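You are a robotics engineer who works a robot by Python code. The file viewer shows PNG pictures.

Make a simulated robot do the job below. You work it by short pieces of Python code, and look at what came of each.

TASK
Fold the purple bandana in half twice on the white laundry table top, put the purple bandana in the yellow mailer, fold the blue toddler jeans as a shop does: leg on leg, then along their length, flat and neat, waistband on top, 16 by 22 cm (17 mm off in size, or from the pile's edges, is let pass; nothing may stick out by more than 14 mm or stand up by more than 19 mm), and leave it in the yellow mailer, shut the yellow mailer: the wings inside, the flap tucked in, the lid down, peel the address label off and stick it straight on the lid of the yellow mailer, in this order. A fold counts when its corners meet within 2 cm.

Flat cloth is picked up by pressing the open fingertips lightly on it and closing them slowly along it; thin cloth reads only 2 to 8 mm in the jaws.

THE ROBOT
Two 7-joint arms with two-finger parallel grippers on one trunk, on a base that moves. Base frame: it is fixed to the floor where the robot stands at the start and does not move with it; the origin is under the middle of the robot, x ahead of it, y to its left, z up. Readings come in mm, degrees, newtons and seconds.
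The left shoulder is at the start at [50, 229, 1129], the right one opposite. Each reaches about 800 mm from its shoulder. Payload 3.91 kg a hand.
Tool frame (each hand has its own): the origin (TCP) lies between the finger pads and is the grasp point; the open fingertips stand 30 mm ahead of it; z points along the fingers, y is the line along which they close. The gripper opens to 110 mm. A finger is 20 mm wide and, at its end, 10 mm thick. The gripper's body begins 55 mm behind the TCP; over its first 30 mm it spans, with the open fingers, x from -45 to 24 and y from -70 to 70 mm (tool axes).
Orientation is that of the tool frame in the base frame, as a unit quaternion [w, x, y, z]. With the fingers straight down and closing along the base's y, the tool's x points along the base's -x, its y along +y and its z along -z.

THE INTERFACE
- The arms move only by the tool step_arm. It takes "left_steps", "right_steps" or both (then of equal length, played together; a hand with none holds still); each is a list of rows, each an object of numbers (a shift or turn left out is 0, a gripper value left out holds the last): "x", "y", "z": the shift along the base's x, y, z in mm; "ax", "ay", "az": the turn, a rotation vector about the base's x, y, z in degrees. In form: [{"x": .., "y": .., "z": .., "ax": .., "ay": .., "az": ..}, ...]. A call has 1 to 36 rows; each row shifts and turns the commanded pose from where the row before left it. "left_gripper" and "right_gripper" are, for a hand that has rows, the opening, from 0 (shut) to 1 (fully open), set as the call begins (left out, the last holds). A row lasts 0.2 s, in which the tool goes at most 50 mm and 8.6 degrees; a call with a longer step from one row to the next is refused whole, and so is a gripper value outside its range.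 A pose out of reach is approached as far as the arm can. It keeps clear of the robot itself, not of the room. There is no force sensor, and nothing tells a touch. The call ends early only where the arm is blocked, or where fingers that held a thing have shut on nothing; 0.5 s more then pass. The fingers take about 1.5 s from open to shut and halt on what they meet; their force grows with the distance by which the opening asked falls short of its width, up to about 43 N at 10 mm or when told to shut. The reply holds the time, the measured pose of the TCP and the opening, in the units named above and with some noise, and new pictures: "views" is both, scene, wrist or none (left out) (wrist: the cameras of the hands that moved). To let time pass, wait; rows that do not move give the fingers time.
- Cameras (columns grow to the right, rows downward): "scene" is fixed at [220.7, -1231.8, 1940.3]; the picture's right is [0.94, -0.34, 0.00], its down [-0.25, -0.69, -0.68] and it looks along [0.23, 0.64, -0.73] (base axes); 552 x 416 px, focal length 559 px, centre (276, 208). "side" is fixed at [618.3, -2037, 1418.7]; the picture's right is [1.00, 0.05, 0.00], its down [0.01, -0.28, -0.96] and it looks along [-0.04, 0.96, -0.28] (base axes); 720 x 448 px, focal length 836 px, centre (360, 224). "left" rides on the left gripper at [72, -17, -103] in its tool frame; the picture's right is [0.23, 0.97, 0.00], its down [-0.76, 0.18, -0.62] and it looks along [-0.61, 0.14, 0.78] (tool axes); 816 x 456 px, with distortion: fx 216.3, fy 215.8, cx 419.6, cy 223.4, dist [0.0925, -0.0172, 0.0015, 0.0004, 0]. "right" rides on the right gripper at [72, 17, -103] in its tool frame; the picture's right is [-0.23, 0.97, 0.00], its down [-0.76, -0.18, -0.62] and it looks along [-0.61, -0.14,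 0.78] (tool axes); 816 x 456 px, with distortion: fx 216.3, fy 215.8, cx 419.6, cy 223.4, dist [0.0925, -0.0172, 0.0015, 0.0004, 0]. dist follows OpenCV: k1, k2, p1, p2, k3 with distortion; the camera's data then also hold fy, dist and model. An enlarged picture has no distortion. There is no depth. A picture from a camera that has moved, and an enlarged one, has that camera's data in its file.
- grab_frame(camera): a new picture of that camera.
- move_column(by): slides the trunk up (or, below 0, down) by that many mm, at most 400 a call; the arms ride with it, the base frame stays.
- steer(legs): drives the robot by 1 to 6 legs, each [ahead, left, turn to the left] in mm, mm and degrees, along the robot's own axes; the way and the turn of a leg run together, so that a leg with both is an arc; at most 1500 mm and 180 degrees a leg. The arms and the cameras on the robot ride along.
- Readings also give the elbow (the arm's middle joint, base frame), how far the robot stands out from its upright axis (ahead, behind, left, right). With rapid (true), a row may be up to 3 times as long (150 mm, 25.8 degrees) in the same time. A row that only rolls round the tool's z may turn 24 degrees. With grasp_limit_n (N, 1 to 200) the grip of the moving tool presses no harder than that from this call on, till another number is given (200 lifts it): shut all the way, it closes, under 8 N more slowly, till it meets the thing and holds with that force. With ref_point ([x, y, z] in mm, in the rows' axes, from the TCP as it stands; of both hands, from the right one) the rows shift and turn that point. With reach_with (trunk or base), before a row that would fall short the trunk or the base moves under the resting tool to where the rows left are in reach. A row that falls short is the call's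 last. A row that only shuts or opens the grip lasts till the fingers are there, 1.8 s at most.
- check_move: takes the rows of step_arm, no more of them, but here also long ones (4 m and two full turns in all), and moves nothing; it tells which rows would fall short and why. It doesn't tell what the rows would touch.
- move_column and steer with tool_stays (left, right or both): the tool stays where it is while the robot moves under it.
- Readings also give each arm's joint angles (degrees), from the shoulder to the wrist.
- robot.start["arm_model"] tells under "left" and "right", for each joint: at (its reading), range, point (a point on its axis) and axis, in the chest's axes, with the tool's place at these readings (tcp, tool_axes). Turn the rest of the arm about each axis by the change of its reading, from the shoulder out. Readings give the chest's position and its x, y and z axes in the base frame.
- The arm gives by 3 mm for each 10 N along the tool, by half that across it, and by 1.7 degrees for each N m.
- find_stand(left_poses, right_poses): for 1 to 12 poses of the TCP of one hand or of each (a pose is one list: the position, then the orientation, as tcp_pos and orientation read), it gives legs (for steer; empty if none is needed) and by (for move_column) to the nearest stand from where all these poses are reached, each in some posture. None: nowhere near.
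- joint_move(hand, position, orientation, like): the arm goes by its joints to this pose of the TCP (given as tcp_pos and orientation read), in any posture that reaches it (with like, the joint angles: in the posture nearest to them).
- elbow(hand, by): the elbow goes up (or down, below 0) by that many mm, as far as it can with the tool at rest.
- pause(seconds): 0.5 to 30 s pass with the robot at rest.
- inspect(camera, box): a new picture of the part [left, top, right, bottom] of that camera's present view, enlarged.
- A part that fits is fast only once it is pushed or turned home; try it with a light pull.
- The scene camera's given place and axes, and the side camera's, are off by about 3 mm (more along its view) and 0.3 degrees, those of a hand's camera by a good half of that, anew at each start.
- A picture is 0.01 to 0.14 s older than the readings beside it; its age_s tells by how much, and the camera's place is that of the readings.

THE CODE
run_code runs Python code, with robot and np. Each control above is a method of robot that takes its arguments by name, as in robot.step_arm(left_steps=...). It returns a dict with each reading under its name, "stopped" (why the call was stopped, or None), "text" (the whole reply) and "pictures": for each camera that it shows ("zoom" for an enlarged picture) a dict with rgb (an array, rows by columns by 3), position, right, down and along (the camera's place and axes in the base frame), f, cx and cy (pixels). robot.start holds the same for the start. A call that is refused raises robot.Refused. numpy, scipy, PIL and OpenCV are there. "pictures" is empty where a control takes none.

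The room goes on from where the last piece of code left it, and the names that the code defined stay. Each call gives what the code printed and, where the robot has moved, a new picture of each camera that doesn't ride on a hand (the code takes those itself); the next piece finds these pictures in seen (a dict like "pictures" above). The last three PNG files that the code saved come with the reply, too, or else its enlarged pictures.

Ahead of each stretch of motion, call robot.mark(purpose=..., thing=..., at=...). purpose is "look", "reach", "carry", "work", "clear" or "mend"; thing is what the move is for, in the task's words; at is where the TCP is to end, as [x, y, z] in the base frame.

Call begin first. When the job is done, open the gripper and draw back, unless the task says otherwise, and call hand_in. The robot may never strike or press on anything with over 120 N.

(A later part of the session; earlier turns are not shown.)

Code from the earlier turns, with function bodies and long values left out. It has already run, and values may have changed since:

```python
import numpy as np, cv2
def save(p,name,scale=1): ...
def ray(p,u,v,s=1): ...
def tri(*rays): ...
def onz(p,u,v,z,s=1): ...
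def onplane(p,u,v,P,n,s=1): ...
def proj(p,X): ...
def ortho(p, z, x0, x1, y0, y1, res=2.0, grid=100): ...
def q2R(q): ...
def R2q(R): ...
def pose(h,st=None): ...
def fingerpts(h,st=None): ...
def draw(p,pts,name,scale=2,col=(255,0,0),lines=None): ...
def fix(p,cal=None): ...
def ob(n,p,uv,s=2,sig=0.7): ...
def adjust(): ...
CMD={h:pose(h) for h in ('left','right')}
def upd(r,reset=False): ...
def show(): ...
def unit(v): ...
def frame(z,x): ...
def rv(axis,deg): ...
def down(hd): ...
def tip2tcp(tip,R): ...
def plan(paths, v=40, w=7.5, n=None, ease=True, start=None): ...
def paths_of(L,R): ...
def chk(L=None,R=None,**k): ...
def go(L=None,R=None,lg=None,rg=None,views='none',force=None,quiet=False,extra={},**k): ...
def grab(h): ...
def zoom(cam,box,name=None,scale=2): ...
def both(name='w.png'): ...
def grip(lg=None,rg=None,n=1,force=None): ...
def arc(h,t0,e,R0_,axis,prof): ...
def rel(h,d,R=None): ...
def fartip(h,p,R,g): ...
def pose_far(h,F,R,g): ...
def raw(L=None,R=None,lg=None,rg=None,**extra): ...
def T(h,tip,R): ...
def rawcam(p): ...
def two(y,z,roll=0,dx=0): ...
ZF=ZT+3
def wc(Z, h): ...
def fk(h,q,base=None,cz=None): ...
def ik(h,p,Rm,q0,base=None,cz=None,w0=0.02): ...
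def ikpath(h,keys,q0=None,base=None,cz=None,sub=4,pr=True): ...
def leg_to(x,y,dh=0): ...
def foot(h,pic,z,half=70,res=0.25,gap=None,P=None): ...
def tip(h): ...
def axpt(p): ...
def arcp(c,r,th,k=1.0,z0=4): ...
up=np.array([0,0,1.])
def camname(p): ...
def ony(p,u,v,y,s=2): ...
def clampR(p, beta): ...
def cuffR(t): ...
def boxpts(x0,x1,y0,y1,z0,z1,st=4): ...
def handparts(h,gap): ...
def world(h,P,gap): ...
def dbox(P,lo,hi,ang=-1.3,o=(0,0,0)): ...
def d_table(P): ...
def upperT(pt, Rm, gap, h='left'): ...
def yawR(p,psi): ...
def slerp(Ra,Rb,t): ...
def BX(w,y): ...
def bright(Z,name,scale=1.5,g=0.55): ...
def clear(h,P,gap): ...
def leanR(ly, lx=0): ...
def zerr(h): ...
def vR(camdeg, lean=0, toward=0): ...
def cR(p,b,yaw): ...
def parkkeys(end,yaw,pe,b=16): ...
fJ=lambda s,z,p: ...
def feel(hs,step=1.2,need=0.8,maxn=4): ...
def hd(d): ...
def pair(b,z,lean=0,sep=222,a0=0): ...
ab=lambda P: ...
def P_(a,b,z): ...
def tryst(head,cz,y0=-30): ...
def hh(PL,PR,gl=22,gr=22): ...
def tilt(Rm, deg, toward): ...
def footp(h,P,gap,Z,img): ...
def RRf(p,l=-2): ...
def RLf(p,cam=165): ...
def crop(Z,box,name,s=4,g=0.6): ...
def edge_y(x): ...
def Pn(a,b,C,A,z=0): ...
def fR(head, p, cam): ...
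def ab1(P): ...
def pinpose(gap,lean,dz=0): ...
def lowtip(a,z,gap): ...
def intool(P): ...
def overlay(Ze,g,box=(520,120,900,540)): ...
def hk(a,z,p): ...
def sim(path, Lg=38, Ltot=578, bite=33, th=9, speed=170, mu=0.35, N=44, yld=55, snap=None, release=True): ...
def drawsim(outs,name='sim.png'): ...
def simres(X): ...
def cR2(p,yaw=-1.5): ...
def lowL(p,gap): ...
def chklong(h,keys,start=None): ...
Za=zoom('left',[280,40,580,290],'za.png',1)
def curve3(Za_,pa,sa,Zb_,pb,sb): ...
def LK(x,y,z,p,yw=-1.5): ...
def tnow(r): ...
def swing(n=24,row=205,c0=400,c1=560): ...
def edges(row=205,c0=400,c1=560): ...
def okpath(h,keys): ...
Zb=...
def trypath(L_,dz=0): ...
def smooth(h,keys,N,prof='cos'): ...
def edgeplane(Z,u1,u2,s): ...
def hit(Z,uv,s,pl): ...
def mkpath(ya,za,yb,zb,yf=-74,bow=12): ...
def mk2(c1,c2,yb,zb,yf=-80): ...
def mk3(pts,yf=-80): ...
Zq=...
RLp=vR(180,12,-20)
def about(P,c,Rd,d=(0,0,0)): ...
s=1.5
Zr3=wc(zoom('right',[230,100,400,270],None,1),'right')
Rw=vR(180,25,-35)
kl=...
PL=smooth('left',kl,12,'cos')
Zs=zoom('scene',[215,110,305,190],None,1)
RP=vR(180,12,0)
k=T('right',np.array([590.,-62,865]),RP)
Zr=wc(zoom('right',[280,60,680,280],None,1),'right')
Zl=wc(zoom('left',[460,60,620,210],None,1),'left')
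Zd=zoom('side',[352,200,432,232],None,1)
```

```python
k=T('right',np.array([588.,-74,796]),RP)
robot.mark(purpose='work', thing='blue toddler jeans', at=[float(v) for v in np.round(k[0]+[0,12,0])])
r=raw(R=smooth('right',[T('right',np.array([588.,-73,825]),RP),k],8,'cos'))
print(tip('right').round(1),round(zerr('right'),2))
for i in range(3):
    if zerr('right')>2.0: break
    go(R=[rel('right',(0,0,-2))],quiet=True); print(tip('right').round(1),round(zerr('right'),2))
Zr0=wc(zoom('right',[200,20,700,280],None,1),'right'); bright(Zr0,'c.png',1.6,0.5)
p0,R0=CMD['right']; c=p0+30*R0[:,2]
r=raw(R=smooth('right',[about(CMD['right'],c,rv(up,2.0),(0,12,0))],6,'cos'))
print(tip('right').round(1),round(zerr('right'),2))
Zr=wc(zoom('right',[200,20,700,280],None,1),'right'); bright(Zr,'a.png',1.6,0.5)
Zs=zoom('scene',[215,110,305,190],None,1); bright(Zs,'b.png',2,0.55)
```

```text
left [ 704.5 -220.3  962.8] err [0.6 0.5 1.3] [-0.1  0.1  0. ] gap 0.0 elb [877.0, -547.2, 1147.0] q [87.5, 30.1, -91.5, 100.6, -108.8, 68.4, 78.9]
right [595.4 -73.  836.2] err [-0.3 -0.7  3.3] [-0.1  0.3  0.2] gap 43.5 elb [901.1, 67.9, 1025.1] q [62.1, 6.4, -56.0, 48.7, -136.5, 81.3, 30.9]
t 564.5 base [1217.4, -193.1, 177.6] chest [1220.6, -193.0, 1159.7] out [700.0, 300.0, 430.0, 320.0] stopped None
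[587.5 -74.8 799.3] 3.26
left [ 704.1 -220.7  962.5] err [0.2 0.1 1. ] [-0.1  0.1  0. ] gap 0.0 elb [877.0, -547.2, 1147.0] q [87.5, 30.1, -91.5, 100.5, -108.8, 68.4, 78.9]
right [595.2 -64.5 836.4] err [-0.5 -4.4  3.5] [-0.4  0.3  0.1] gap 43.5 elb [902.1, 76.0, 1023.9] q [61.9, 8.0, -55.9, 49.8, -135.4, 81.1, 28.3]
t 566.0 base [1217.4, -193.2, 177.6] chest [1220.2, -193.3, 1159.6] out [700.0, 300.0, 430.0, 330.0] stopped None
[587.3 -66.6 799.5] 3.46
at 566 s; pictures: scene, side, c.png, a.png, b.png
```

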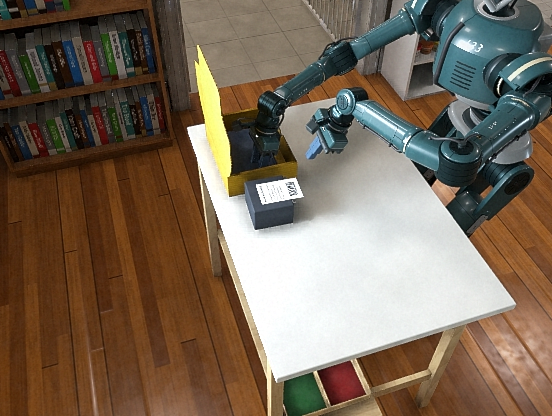

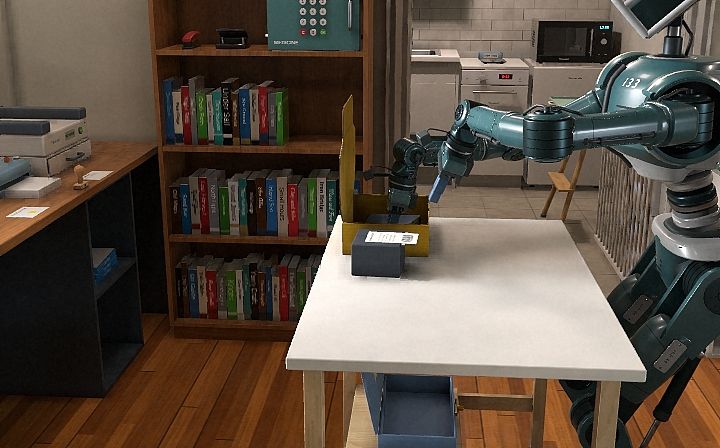

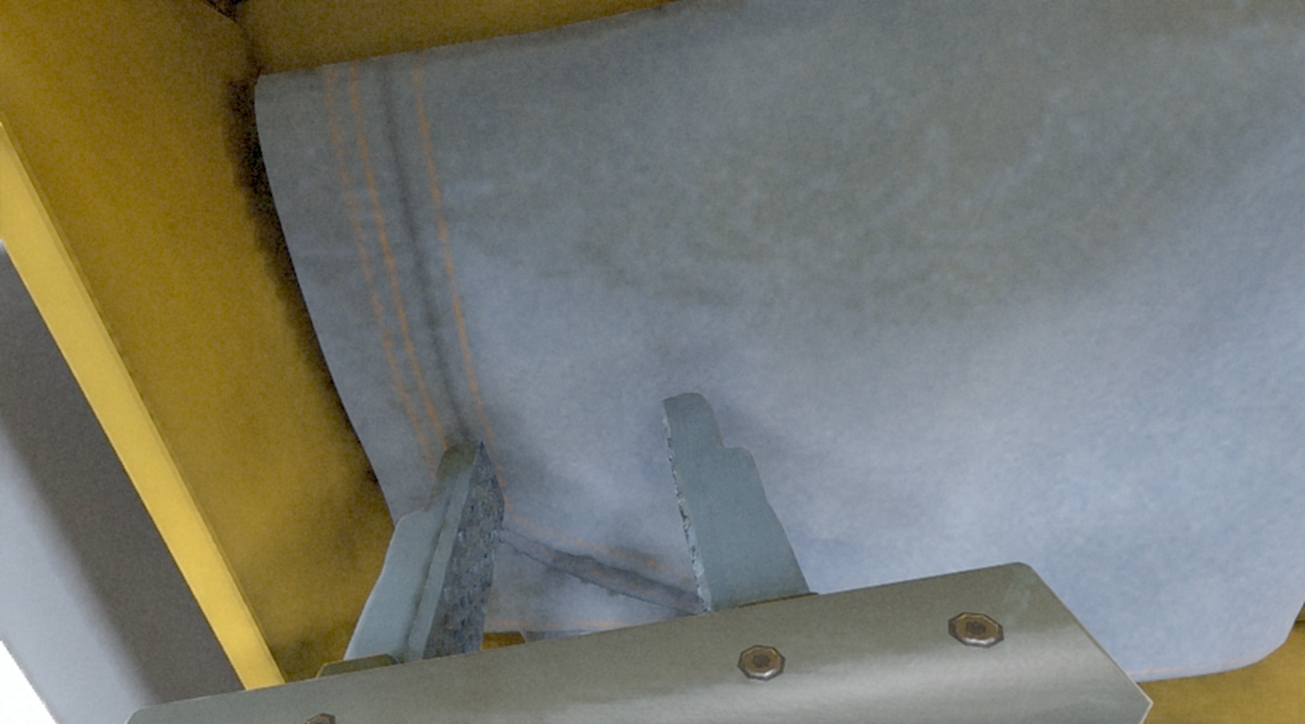

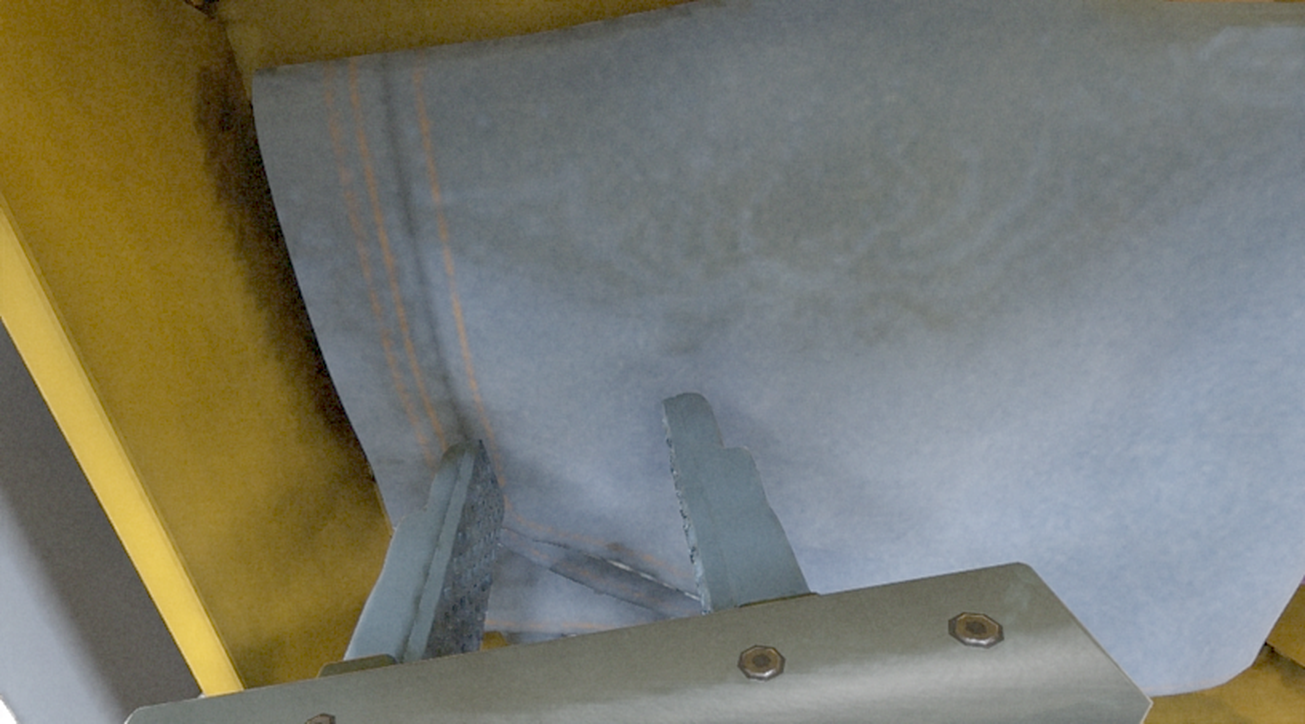

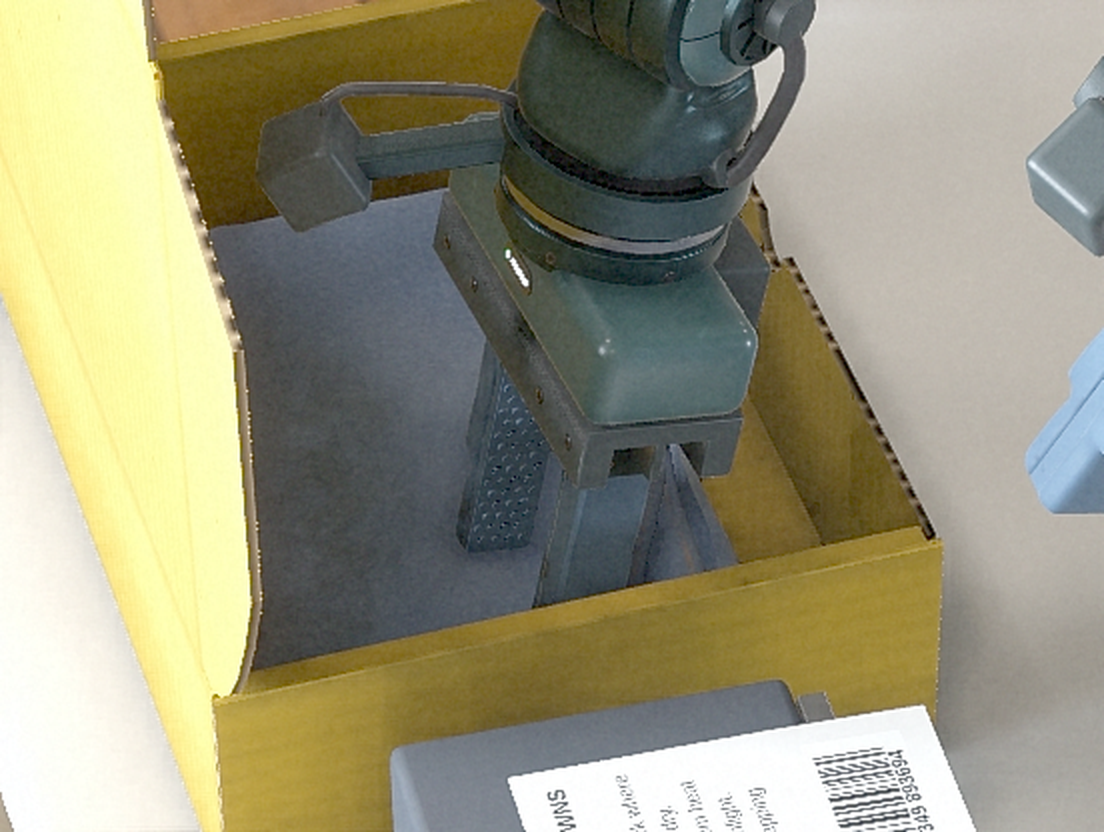

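```python
k=T('right',np.array([612.,0,905]),vR(180,18,0))
robot.mark(purpose='clear', thing='blue toddler jeans', at=[float(v) for v in np.round(k[0])])
r=raw(R=smooth('right',[rel('right',(1,-3,25)),k],10,'cos'))
Zr=wc(zoom('right',[270,60,570,250],None,1),'right'); bright(Zr,'a.png',1.8,0.5)
Zl=wc(zoom('left',[460,20,640,210],None,1),'left'); bright(Zl,'b.png',1.6,0.45)
Zd=zoom('side',[352,200,432,232],None,1); bright(Zd,'c.png',2,0.5)
Zs=zoom('scene',[215,110,305,190],None,1)
```

```text
left [ 703.9 -220.4  962.1] err [0.  0.4 0.6] [-0.1 -0.   0. ] gap 0.0 elb [877.0, -547.2, 1147.0] q [87.5, 30.1, -91.4, 100.5, -108.8, 68.4, 78.9]
right [6.227e+02 1.000e-01 9.404e+02] err [-0.1 -1.6 -0.7] [ 0.3 -0.2 -0.1] gap 43.5 elb [921.0, 161.0, 1040.0] q [63.1, 24.2, -51.8, 77.4, -132.1, 93.6, 35.4]
t 568.3 base [1217.4, -193.2, 177.6] chest [1219.8, -193.1, 1159.8] out [660.0, 300.0, 430.0, 420.0] stopped None
at 568 s; pictures: scene, side, a.png, b.png, c.png
```

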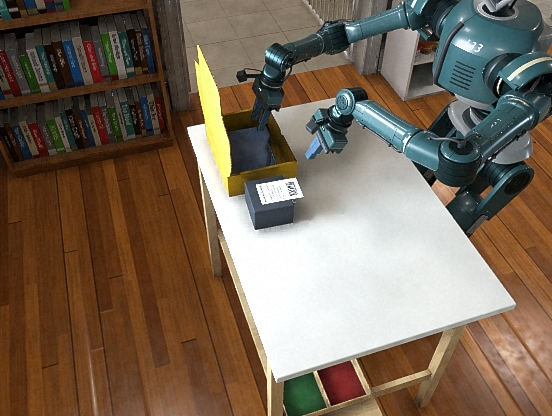

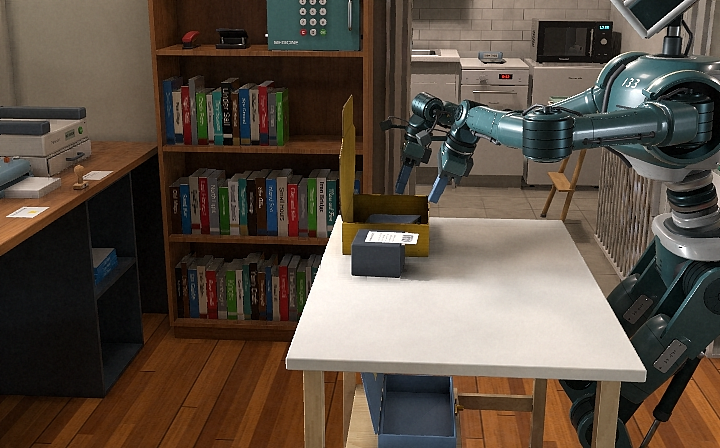

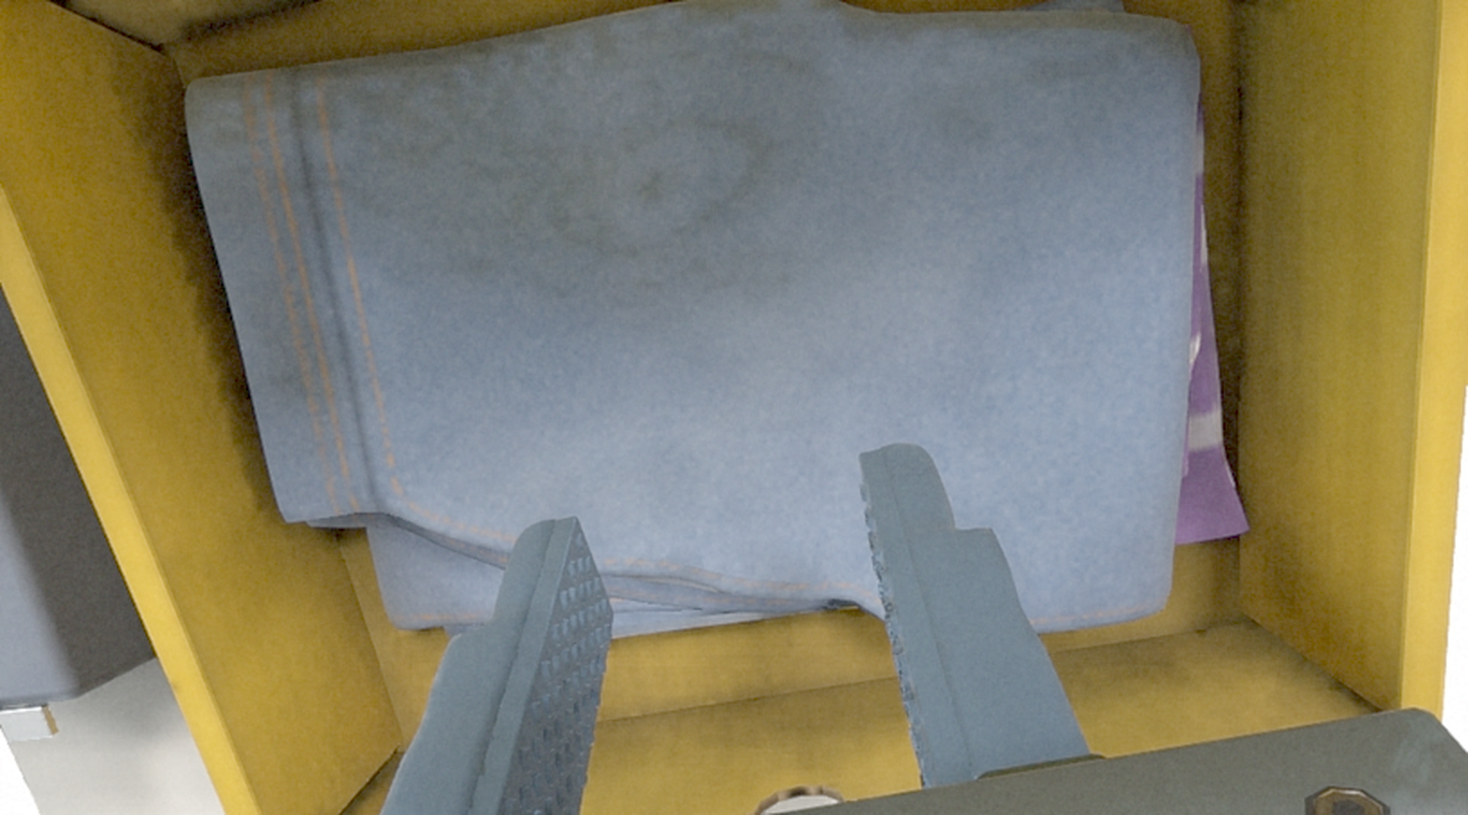

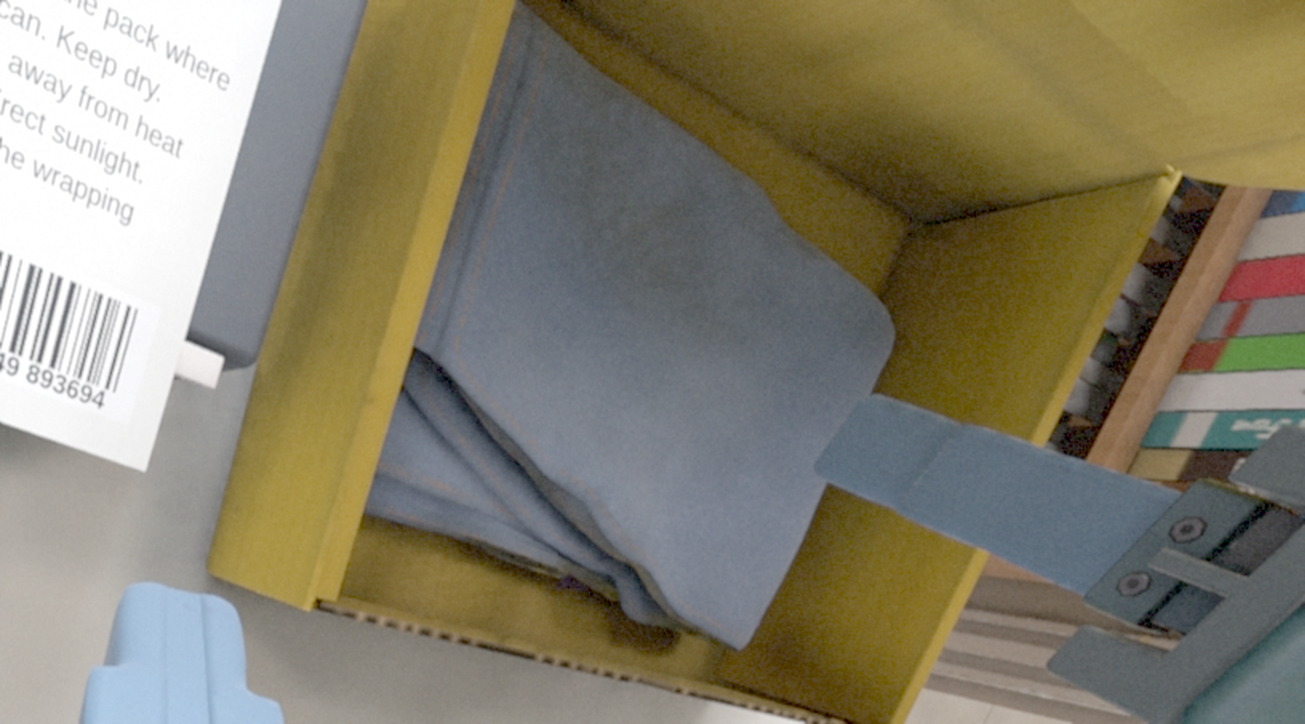

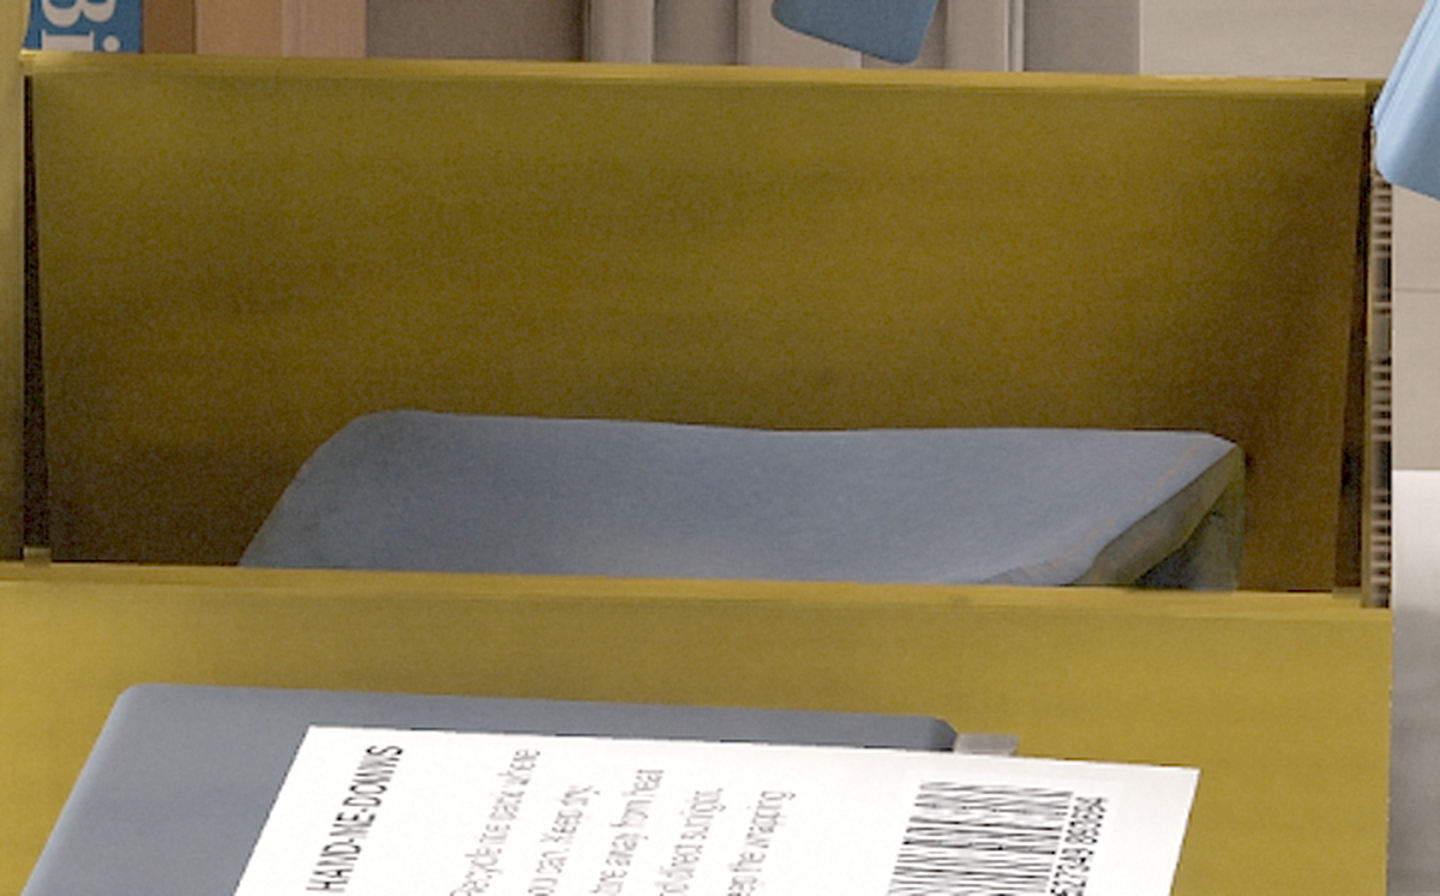

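```python
s=1.8
A=[(322,95),(335,180),(352,260),(370,360),(390,460)]
B=[(546,30),(530,85),(505,155),(480,220),(458,295),(447,340)]
for a,c in zip(A,curve3(Zr,A,1.8,Zl,B,1.6)): print('stitch',a,c)
print('nose2 outer corner',tri(ray(Zr,1165,605,s),ray(Zl,740,648,1.6)),tri(ray(Zr,1150,612,s),ray(Zd,1215,437,2)))
for uv in [(400,410),(600,420),(780,431),(1000,427),(1200,432)]: print('nose2 top',ony(Zd,*uv,92,2).round(1))
A=[(420,520),(480,548),(640,578),(720,582),(800,588)]
B=[(425,352),(455,385),(490,430),(540,472),(585,500),(615,540),(650,578),(700,620),(738,648)]
for a,c in zip(A,curve3(Zr,A,1.8,Zl,B,1.6)): print('side seam',a,c)
Zr4=wc(zoom('right',[280,20,560,150],None,1),'right'); bright(Zr4,'a.png',1.8,0.5)
pts=[]
for uv,z in [((186,100),806),((215,240),812),((287,521),818),((308,523),809),((370,530),795),((396,626),795),((447,632),788),((620,638),785),((1050,632),808),((1163,608),808),((1178,500),806),((1192,280),806),((1198,70),806),((1187,25),806),((192,80),797),((450,45),795)]:
    pts.append(onz(Zr,*uv,z,s)[:2])
pts=np.array(pts); print(pts.round(0).tolist())
```

```text
stitch (322, 95) (array([508.4, -83. , 800.3]), [0.0, 0.0])
stitch (335, 180) (array([526.3, -85.3, 803.5]), [0.2, 0.2])
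stitch (352, 260) (array([543.7, -87.2, 804.3]), [0.1, 0.1])
stitch (370, 360) (array([566.5, -90.4, 805.6]), [0.2, 0.2])
stitch (390, 460) (array([590.8, -92.4, 808.9]), [0.1, 0.1])
nose2 outer corner (array([672.3,  96.6, 807.1]), [3.0, 3.0]) (array([667.8,  89.2, 815. ]), [0.2, 0.2])
nose2 top [548.  92. 817.]
nose2 top [578.  92. 816.]
nose2 top [604.  92. 814.]
nose2 top [637.  92. 815.]
nose2 top [666.  92. 815.]
side seam (420, 520) (array([607.4, -90.8, 806.6]), [0.0, 0.0])
side seam (480, 548) (array([617.2, -75.7, 811.1]), [0.0, 0.0])
side seam (640, 578) (array([632.6, -35.5, 815.6]), [0.1, 0.1])
side seam (720, 582) (array([637.9, -15.5, 815.6]), [0.1, 0.1])
side seam (800, 588) (array([644.8,   3.9, 810.3]), [0.0, 0.0])
[[504.0, -113.0], [534.0, -115.0], [599.0, -120.0], [602.0, -120.0], [608.0, -111.0], [636.0, -113.0], [642.0, -102.0], [655.0, -52.0], [670.0, 66.0], [670.0, 95.0], [643.0, 101.0], [592.0, 107.0], [550.0, 110.0], [542.0, 108.0], [497.0, -114.0], [504.0, -52.0]]
at 568 s; pictures: a.png
```

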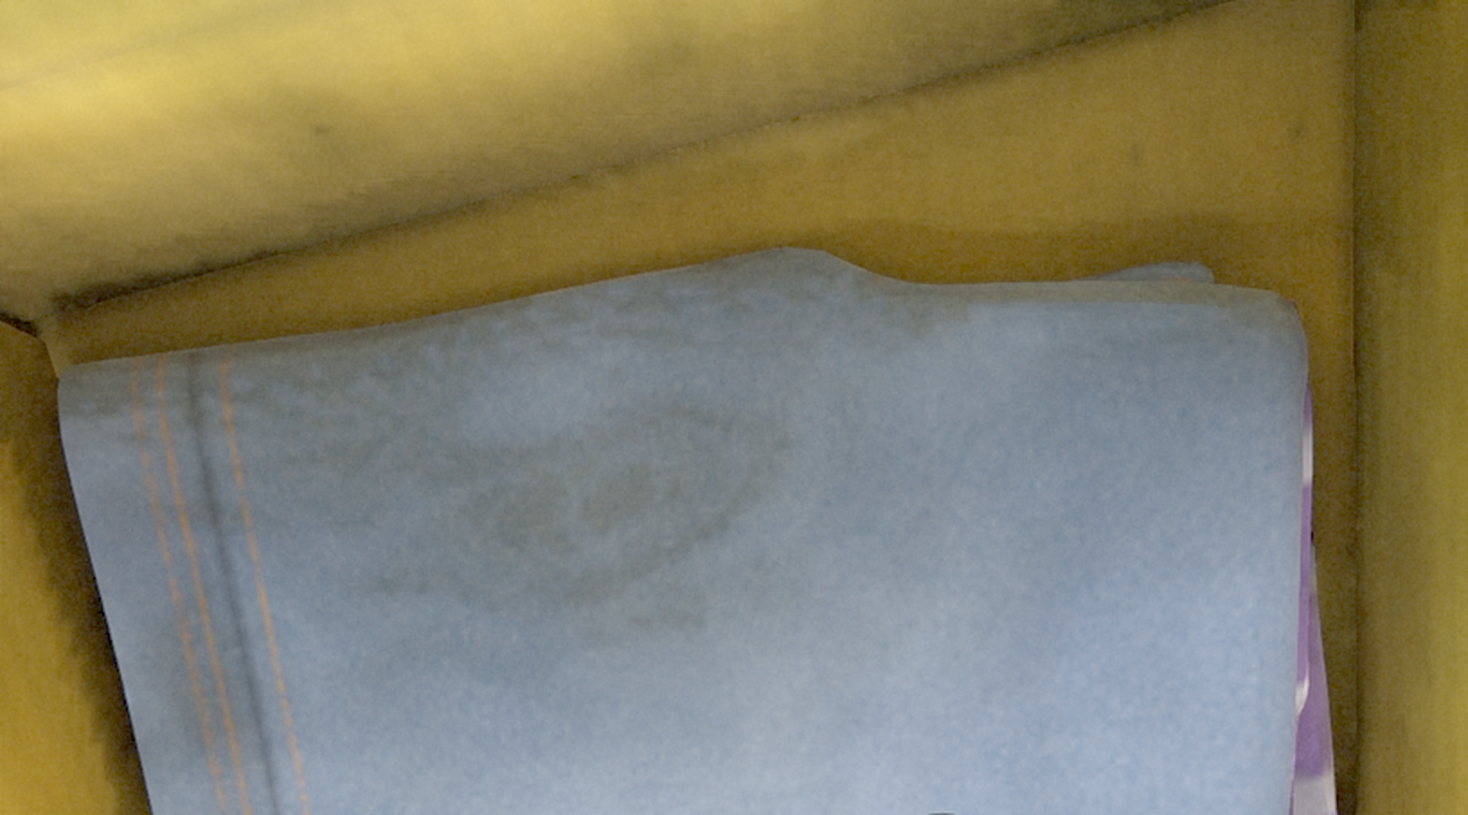

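```python
p2=[onz(Zr4,*uv,z,1.8)[:2] for uv,z in [((800,248),795),((600,283),795),((920,284),797),((1200,262),797),((1280,292),806)]]
print(np.round(p2).tolist())
allp=np.vstack([pts,p2]).astype(np.float32)
print(cv2.minAreaRect(allp))
for th in (0,-2,-4,-5,-6,-8):
    c_,s_=np.cos(np.radians(th)),np.sin(np.radians(th)); q=allp@np.array([[c_,-s_],[s_,c_]]); print(th,np.ptp(q,axis=0).round(1))
print('walls', onz(Zr,1240,620,ZF,1.8).round(1), onz(Zr,402,748,ZF,1.8).round(1), 'bandana', onz(Zr,1248,530,783,1.8).round(1))
```

```text
[[511.0, 28.0], [508.0, -10.0], [522.0, 48.0], [531.0, 96.0], [540.0, 106.0]]
((584.2052612304688, -8.409812927246094), (230.5237579345703, 153.37094116210938), 83.11248779296875)
0 [173.2 230.1]
-2 [166.8 228.3]
-4 [160.2 227.4]
-5 [156.9 228.2]
-6 [154.2 229.4]
-8 [153.8 232.8]
walls [687.3 124.3 780.6] [ 678.3 -132.2  780.6] bandana [660.7 126.4 783. ]
at 568 s; pictures: none, as the robot has not moved
```

```python
Zs=zoom('scene',[170,35,330,205],None,1); bright(Zs,'a.png',2.4,0.9)
Zd=zoom('side',[300,85,460,265],None,1); bright(Zd,'b.png',2,0.7)
Zl=wc(grab('left'),'left'); bright(Zl,'c.png',1.8,0.6)
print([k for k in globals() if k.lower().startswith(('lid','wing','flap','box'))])
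```

```text
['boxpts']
at 568 s; pictures: a.png, b.png, c.png
```

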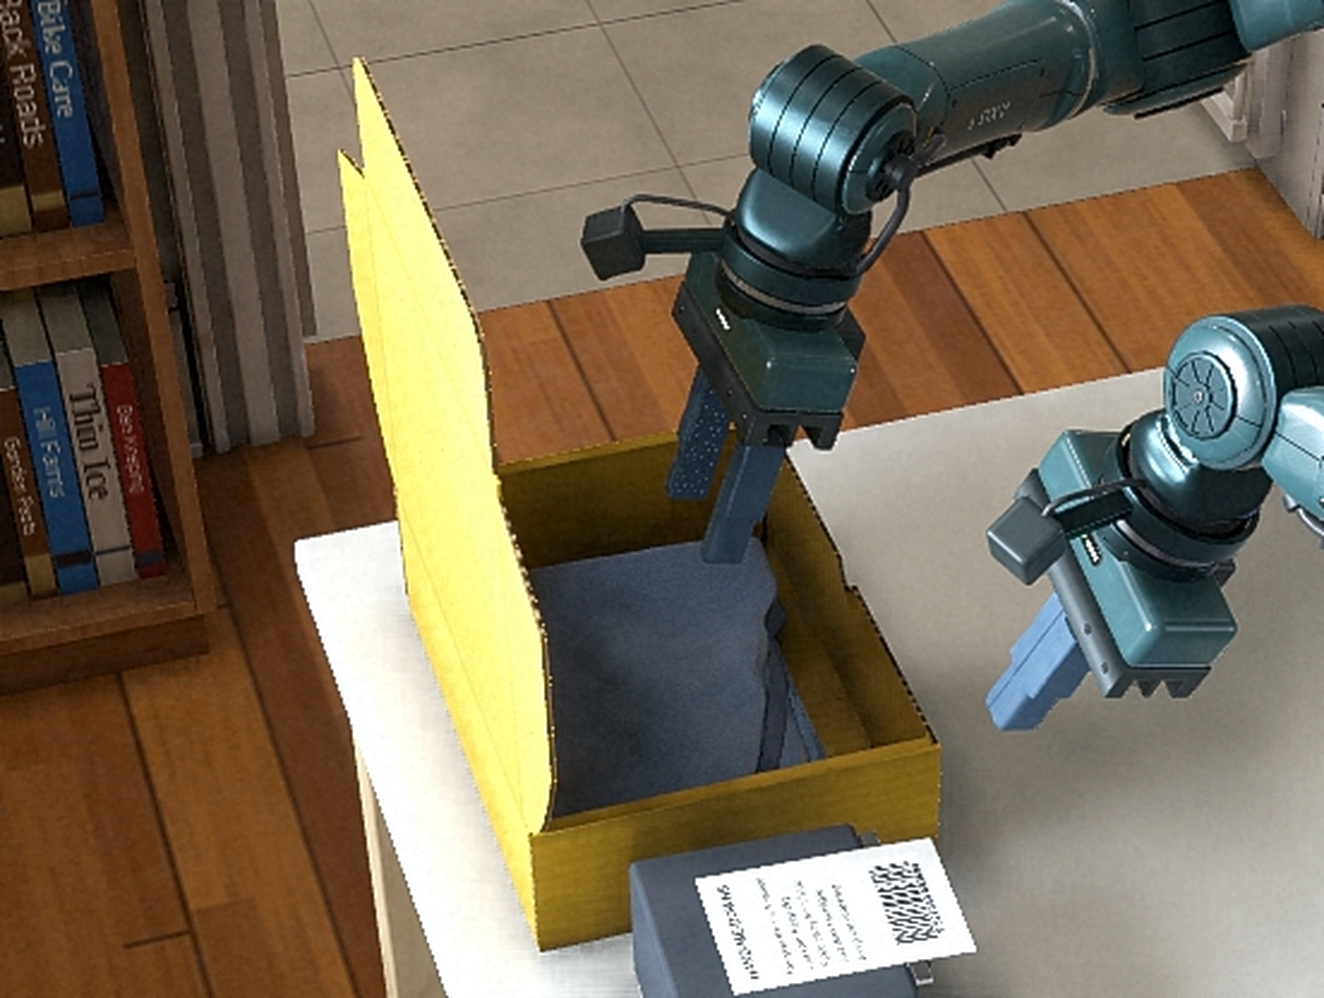

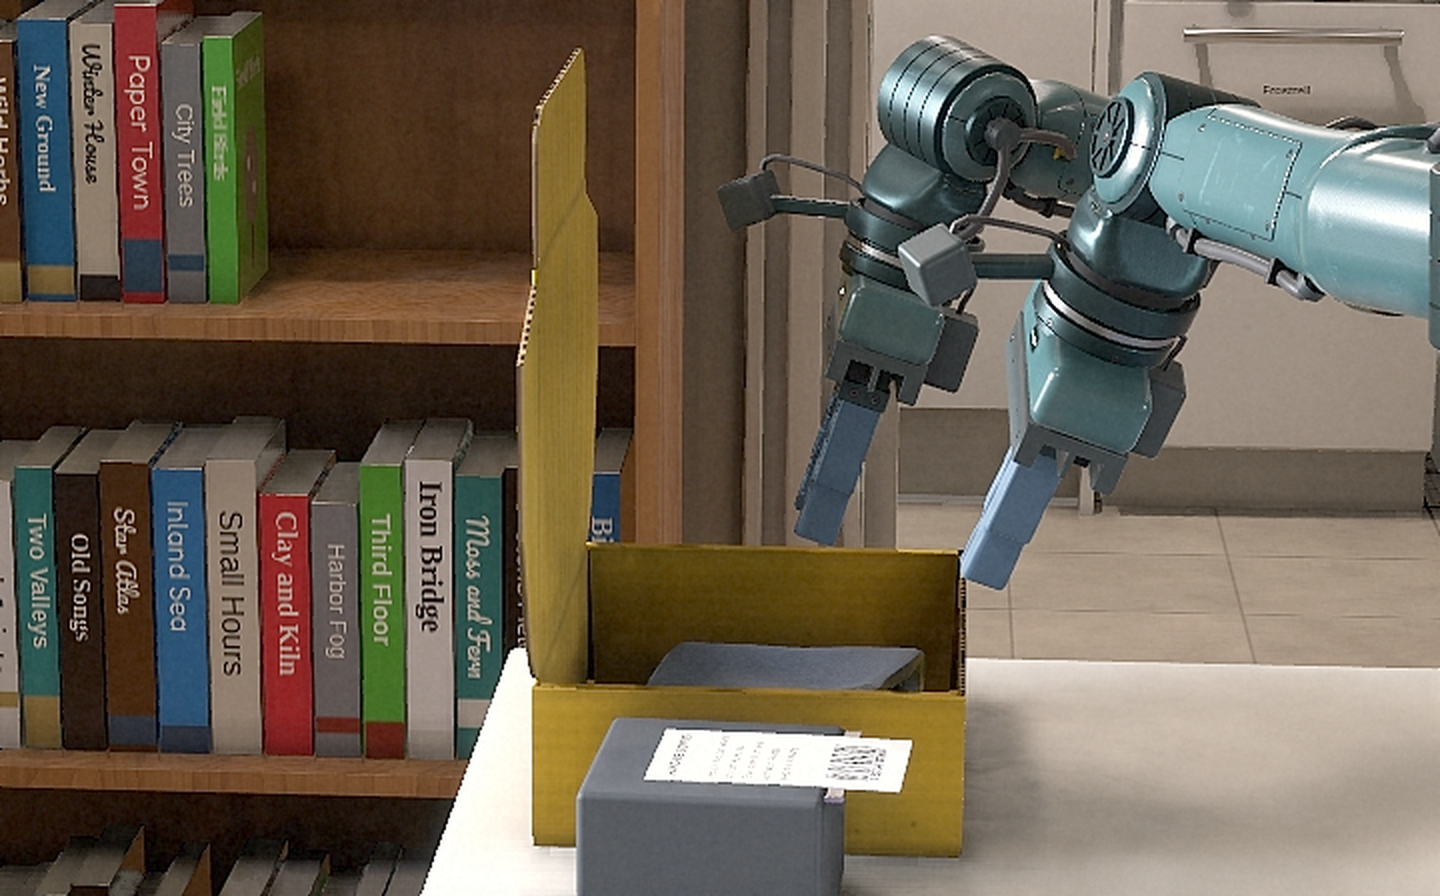

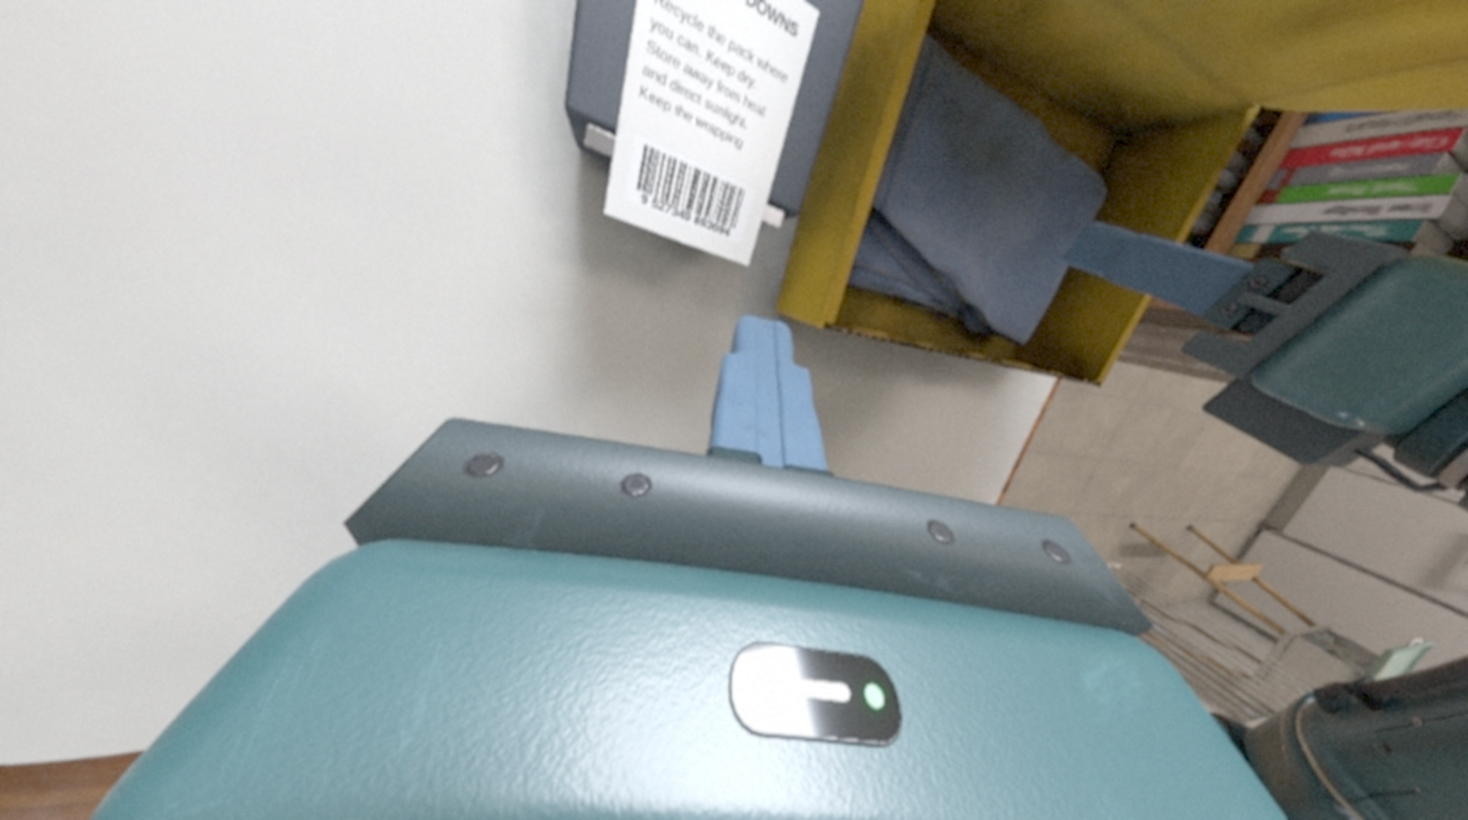

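```python
cands=[]
def scan(name,v,d=0):
    if isinstance(v,dict) and 'rgb' in v and 'position' in v:
        P=np.array([[487,-190,1040],[492,195,1040],[489,0,1128],[487,-190,900],[492,195,900],[489,0,860]],float)
        dd=P-np.array(v['position']); zz=dd@np.array(v['along'])
        if (zz>0.3*np.linalg.norm(dd,axis=1)).sum()>=3 and v['position'][0]>560 and abs(v['position'][1])<900:
            uv=proj(v,P); H,W=np.asarray(v['rgb']).shape[:2]
            ok=(uv[:,0]>0)&(uv[:,0]<W)&(uv[:,1]>0)&(uv[:,1]<H)&(zz>0.3*np.linalg.norm(dd,axis=1))
            if ok.sum()>=3: cands.append((int(ok.sum()),name,np.round(v['position']).tolist(),ok.astype(int).tolist()))
    elif isinstance(v,dict) and d<3:
        for k,x in list(v.items()): scan(f"{name}[{k!r}]",x,d+1)
    elif isinstance(v,(list,tuple)) and d<2 and len(v)<20:
        for k,x in enumerate(v): scan(f"{name}[{k}]",x,d+1)
for n,v in list(globals().items()):
    if not n.startswith('_'): 
        try: scan(n,v)
        except Exception as e: pass
scan('robot.start',robot.start)
for c in sorted(cands,reverse=True)[:15]: print(c)
```

```text
(6, 'Zb', [773.0, -477.0, 1504.0], [1, 1, 1, 1, 1, 1])
(6, 'Za', [883.0, -875.0, 858.0], [1, 1, 1, 1, 1, 1])
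(6, 'W2', [905.0, -898.0, 819.0], [1, 1, 1, 1, 1, 1])
(3, 'b', [834.0, 133.0, 1071.0], [0, 0, 0, 1, 1, 1])
(3, 'Zq', [834.0, 133.0, 1072.0], [0, 0, 0, 1, 1, 1])
(3, 'Zl', [667.0, -269.0, 1076.0], [0, 1, 0, 0, 1, 1])
(3, 'Z3', [578.0, -89.0, 1079.0], [0, 1, 0, 0, 1, 1])
(3, 'Wr', [833.0, 131.0, 1064.0], [0, 0, 0, 1, 1, 1])
(3, 'Wq', [832.0, 131.0, 1064.0], [0, 0, 0, 1, 1, 1])
(3, 'Wb', [879.0, -877.0, 859.0], [0, 0, 0, 1, 1, 1])
at 568 s; pictures: none, as the robot has not moved
```

```python
from PIL import Image
def lidrect(p,x0=484,res=0.6,g=0.6):
    ys=np.arange(-220,220,res); zs=np.arange(1150,830,-res); Zg,Yg=np.meshgrid(zs,ys,indexing='ij')
    P=np.c_[(x0+0.033*(Yg+140)).ravel(),Yg.ravel(),Zg.ravel()]
    uv=proj(p,P); dd=P-np.array(p['position']); zz=dd@np.array(p['along']); uv[zz<0.3*np.linalg.norm(dd,axis=1)]=-10
    im=cv2.remap(np.asarray(p['rgb']).astype(np.uint8),(uv[:,0]-0.5).reshape(Yg.shape).astype(np.float32),(uv[:,1]-0.5).reshape(Yg.shape).astype(np.float32),cv2.INTER_CUBIC)
    im=np.ascontiguousarray((255*(im/255.)**g).astype(np.uint8))
    for z in range(850,1150,50):
        r_=int((1150-z)/res); cv2.line(im,(0,r_),(im.shape[1],r_),(0,0,255),1); cv2.putText(im,str(z),(2,r_-2),0,0.4,(255,0,0),1)
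    for y in range(-200,220,50):
        c=int((y+220)/res); cv2.line(im,(c,0),(c,im.shape[0]),(0,0,255),1); cv2.putText(im,str(y),(c+2,12),0,0.4,(255,0,0),1)
    return im
ims=[lidrect(Zb),lidrect(Za),lidrect(Zq),lidrect(Zs,481,g=1.5)]
Image.fromarray(np.vstack([np.hstack(ims[:2]),np.hstack(ims[2:])])).save('a.png')
```

```text
at 568 s; pictures: a.png
```

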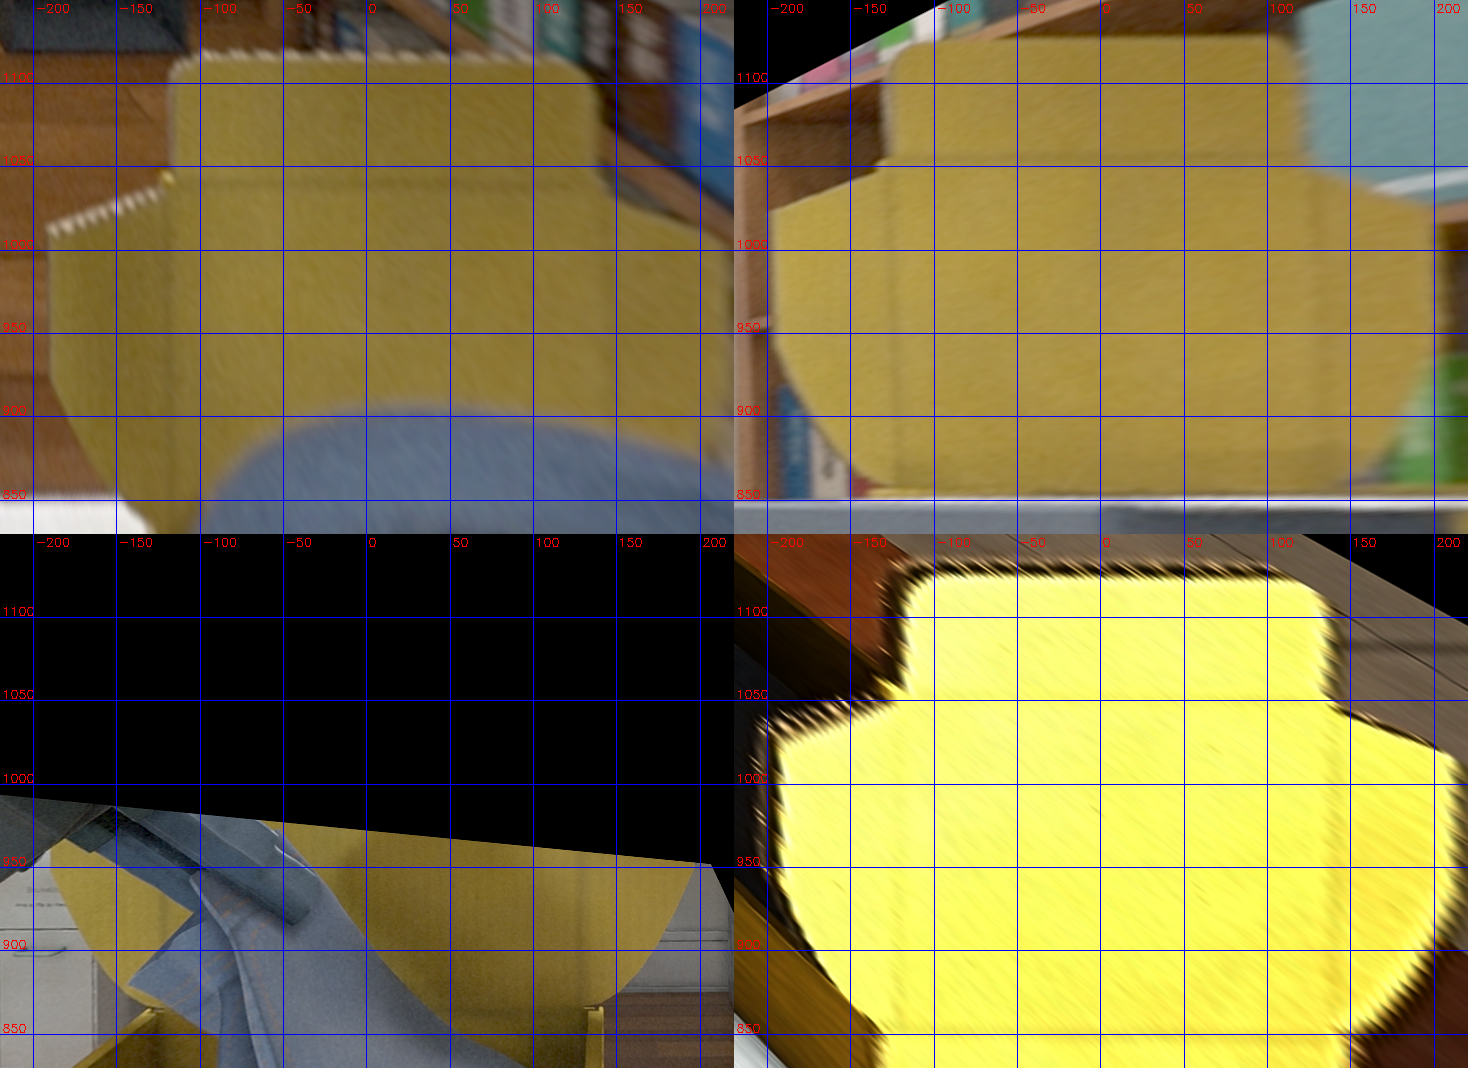

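```python
S1=zoom('scene',[196,50,226,80],None,1); D1=zoom('side',[335,88,365,128],None,1)
S2=zoom('scene',[212,112,242,150],None,1); D2=zoom('side',[330,132,360,166],None,1)
ims=[np.asarray(z_['rgb']) for z_ in (S1,S2,D1,D2)]
top=np.hstack([cv2.resize(i,None,fx=1.3,fy=1.3) for i in ims[:2]]); Image.fromarray(top).save('a.png')
Image.fromarray(np.hstack(ims[2:])).save('b.png')
print([i.shape for i in ims])
```

```text
[(416, 552, 3), (416, 552, 3), (448, 720, 3), (448, 720, 3)]
at 568 s; pictures: a.png, b.png
```

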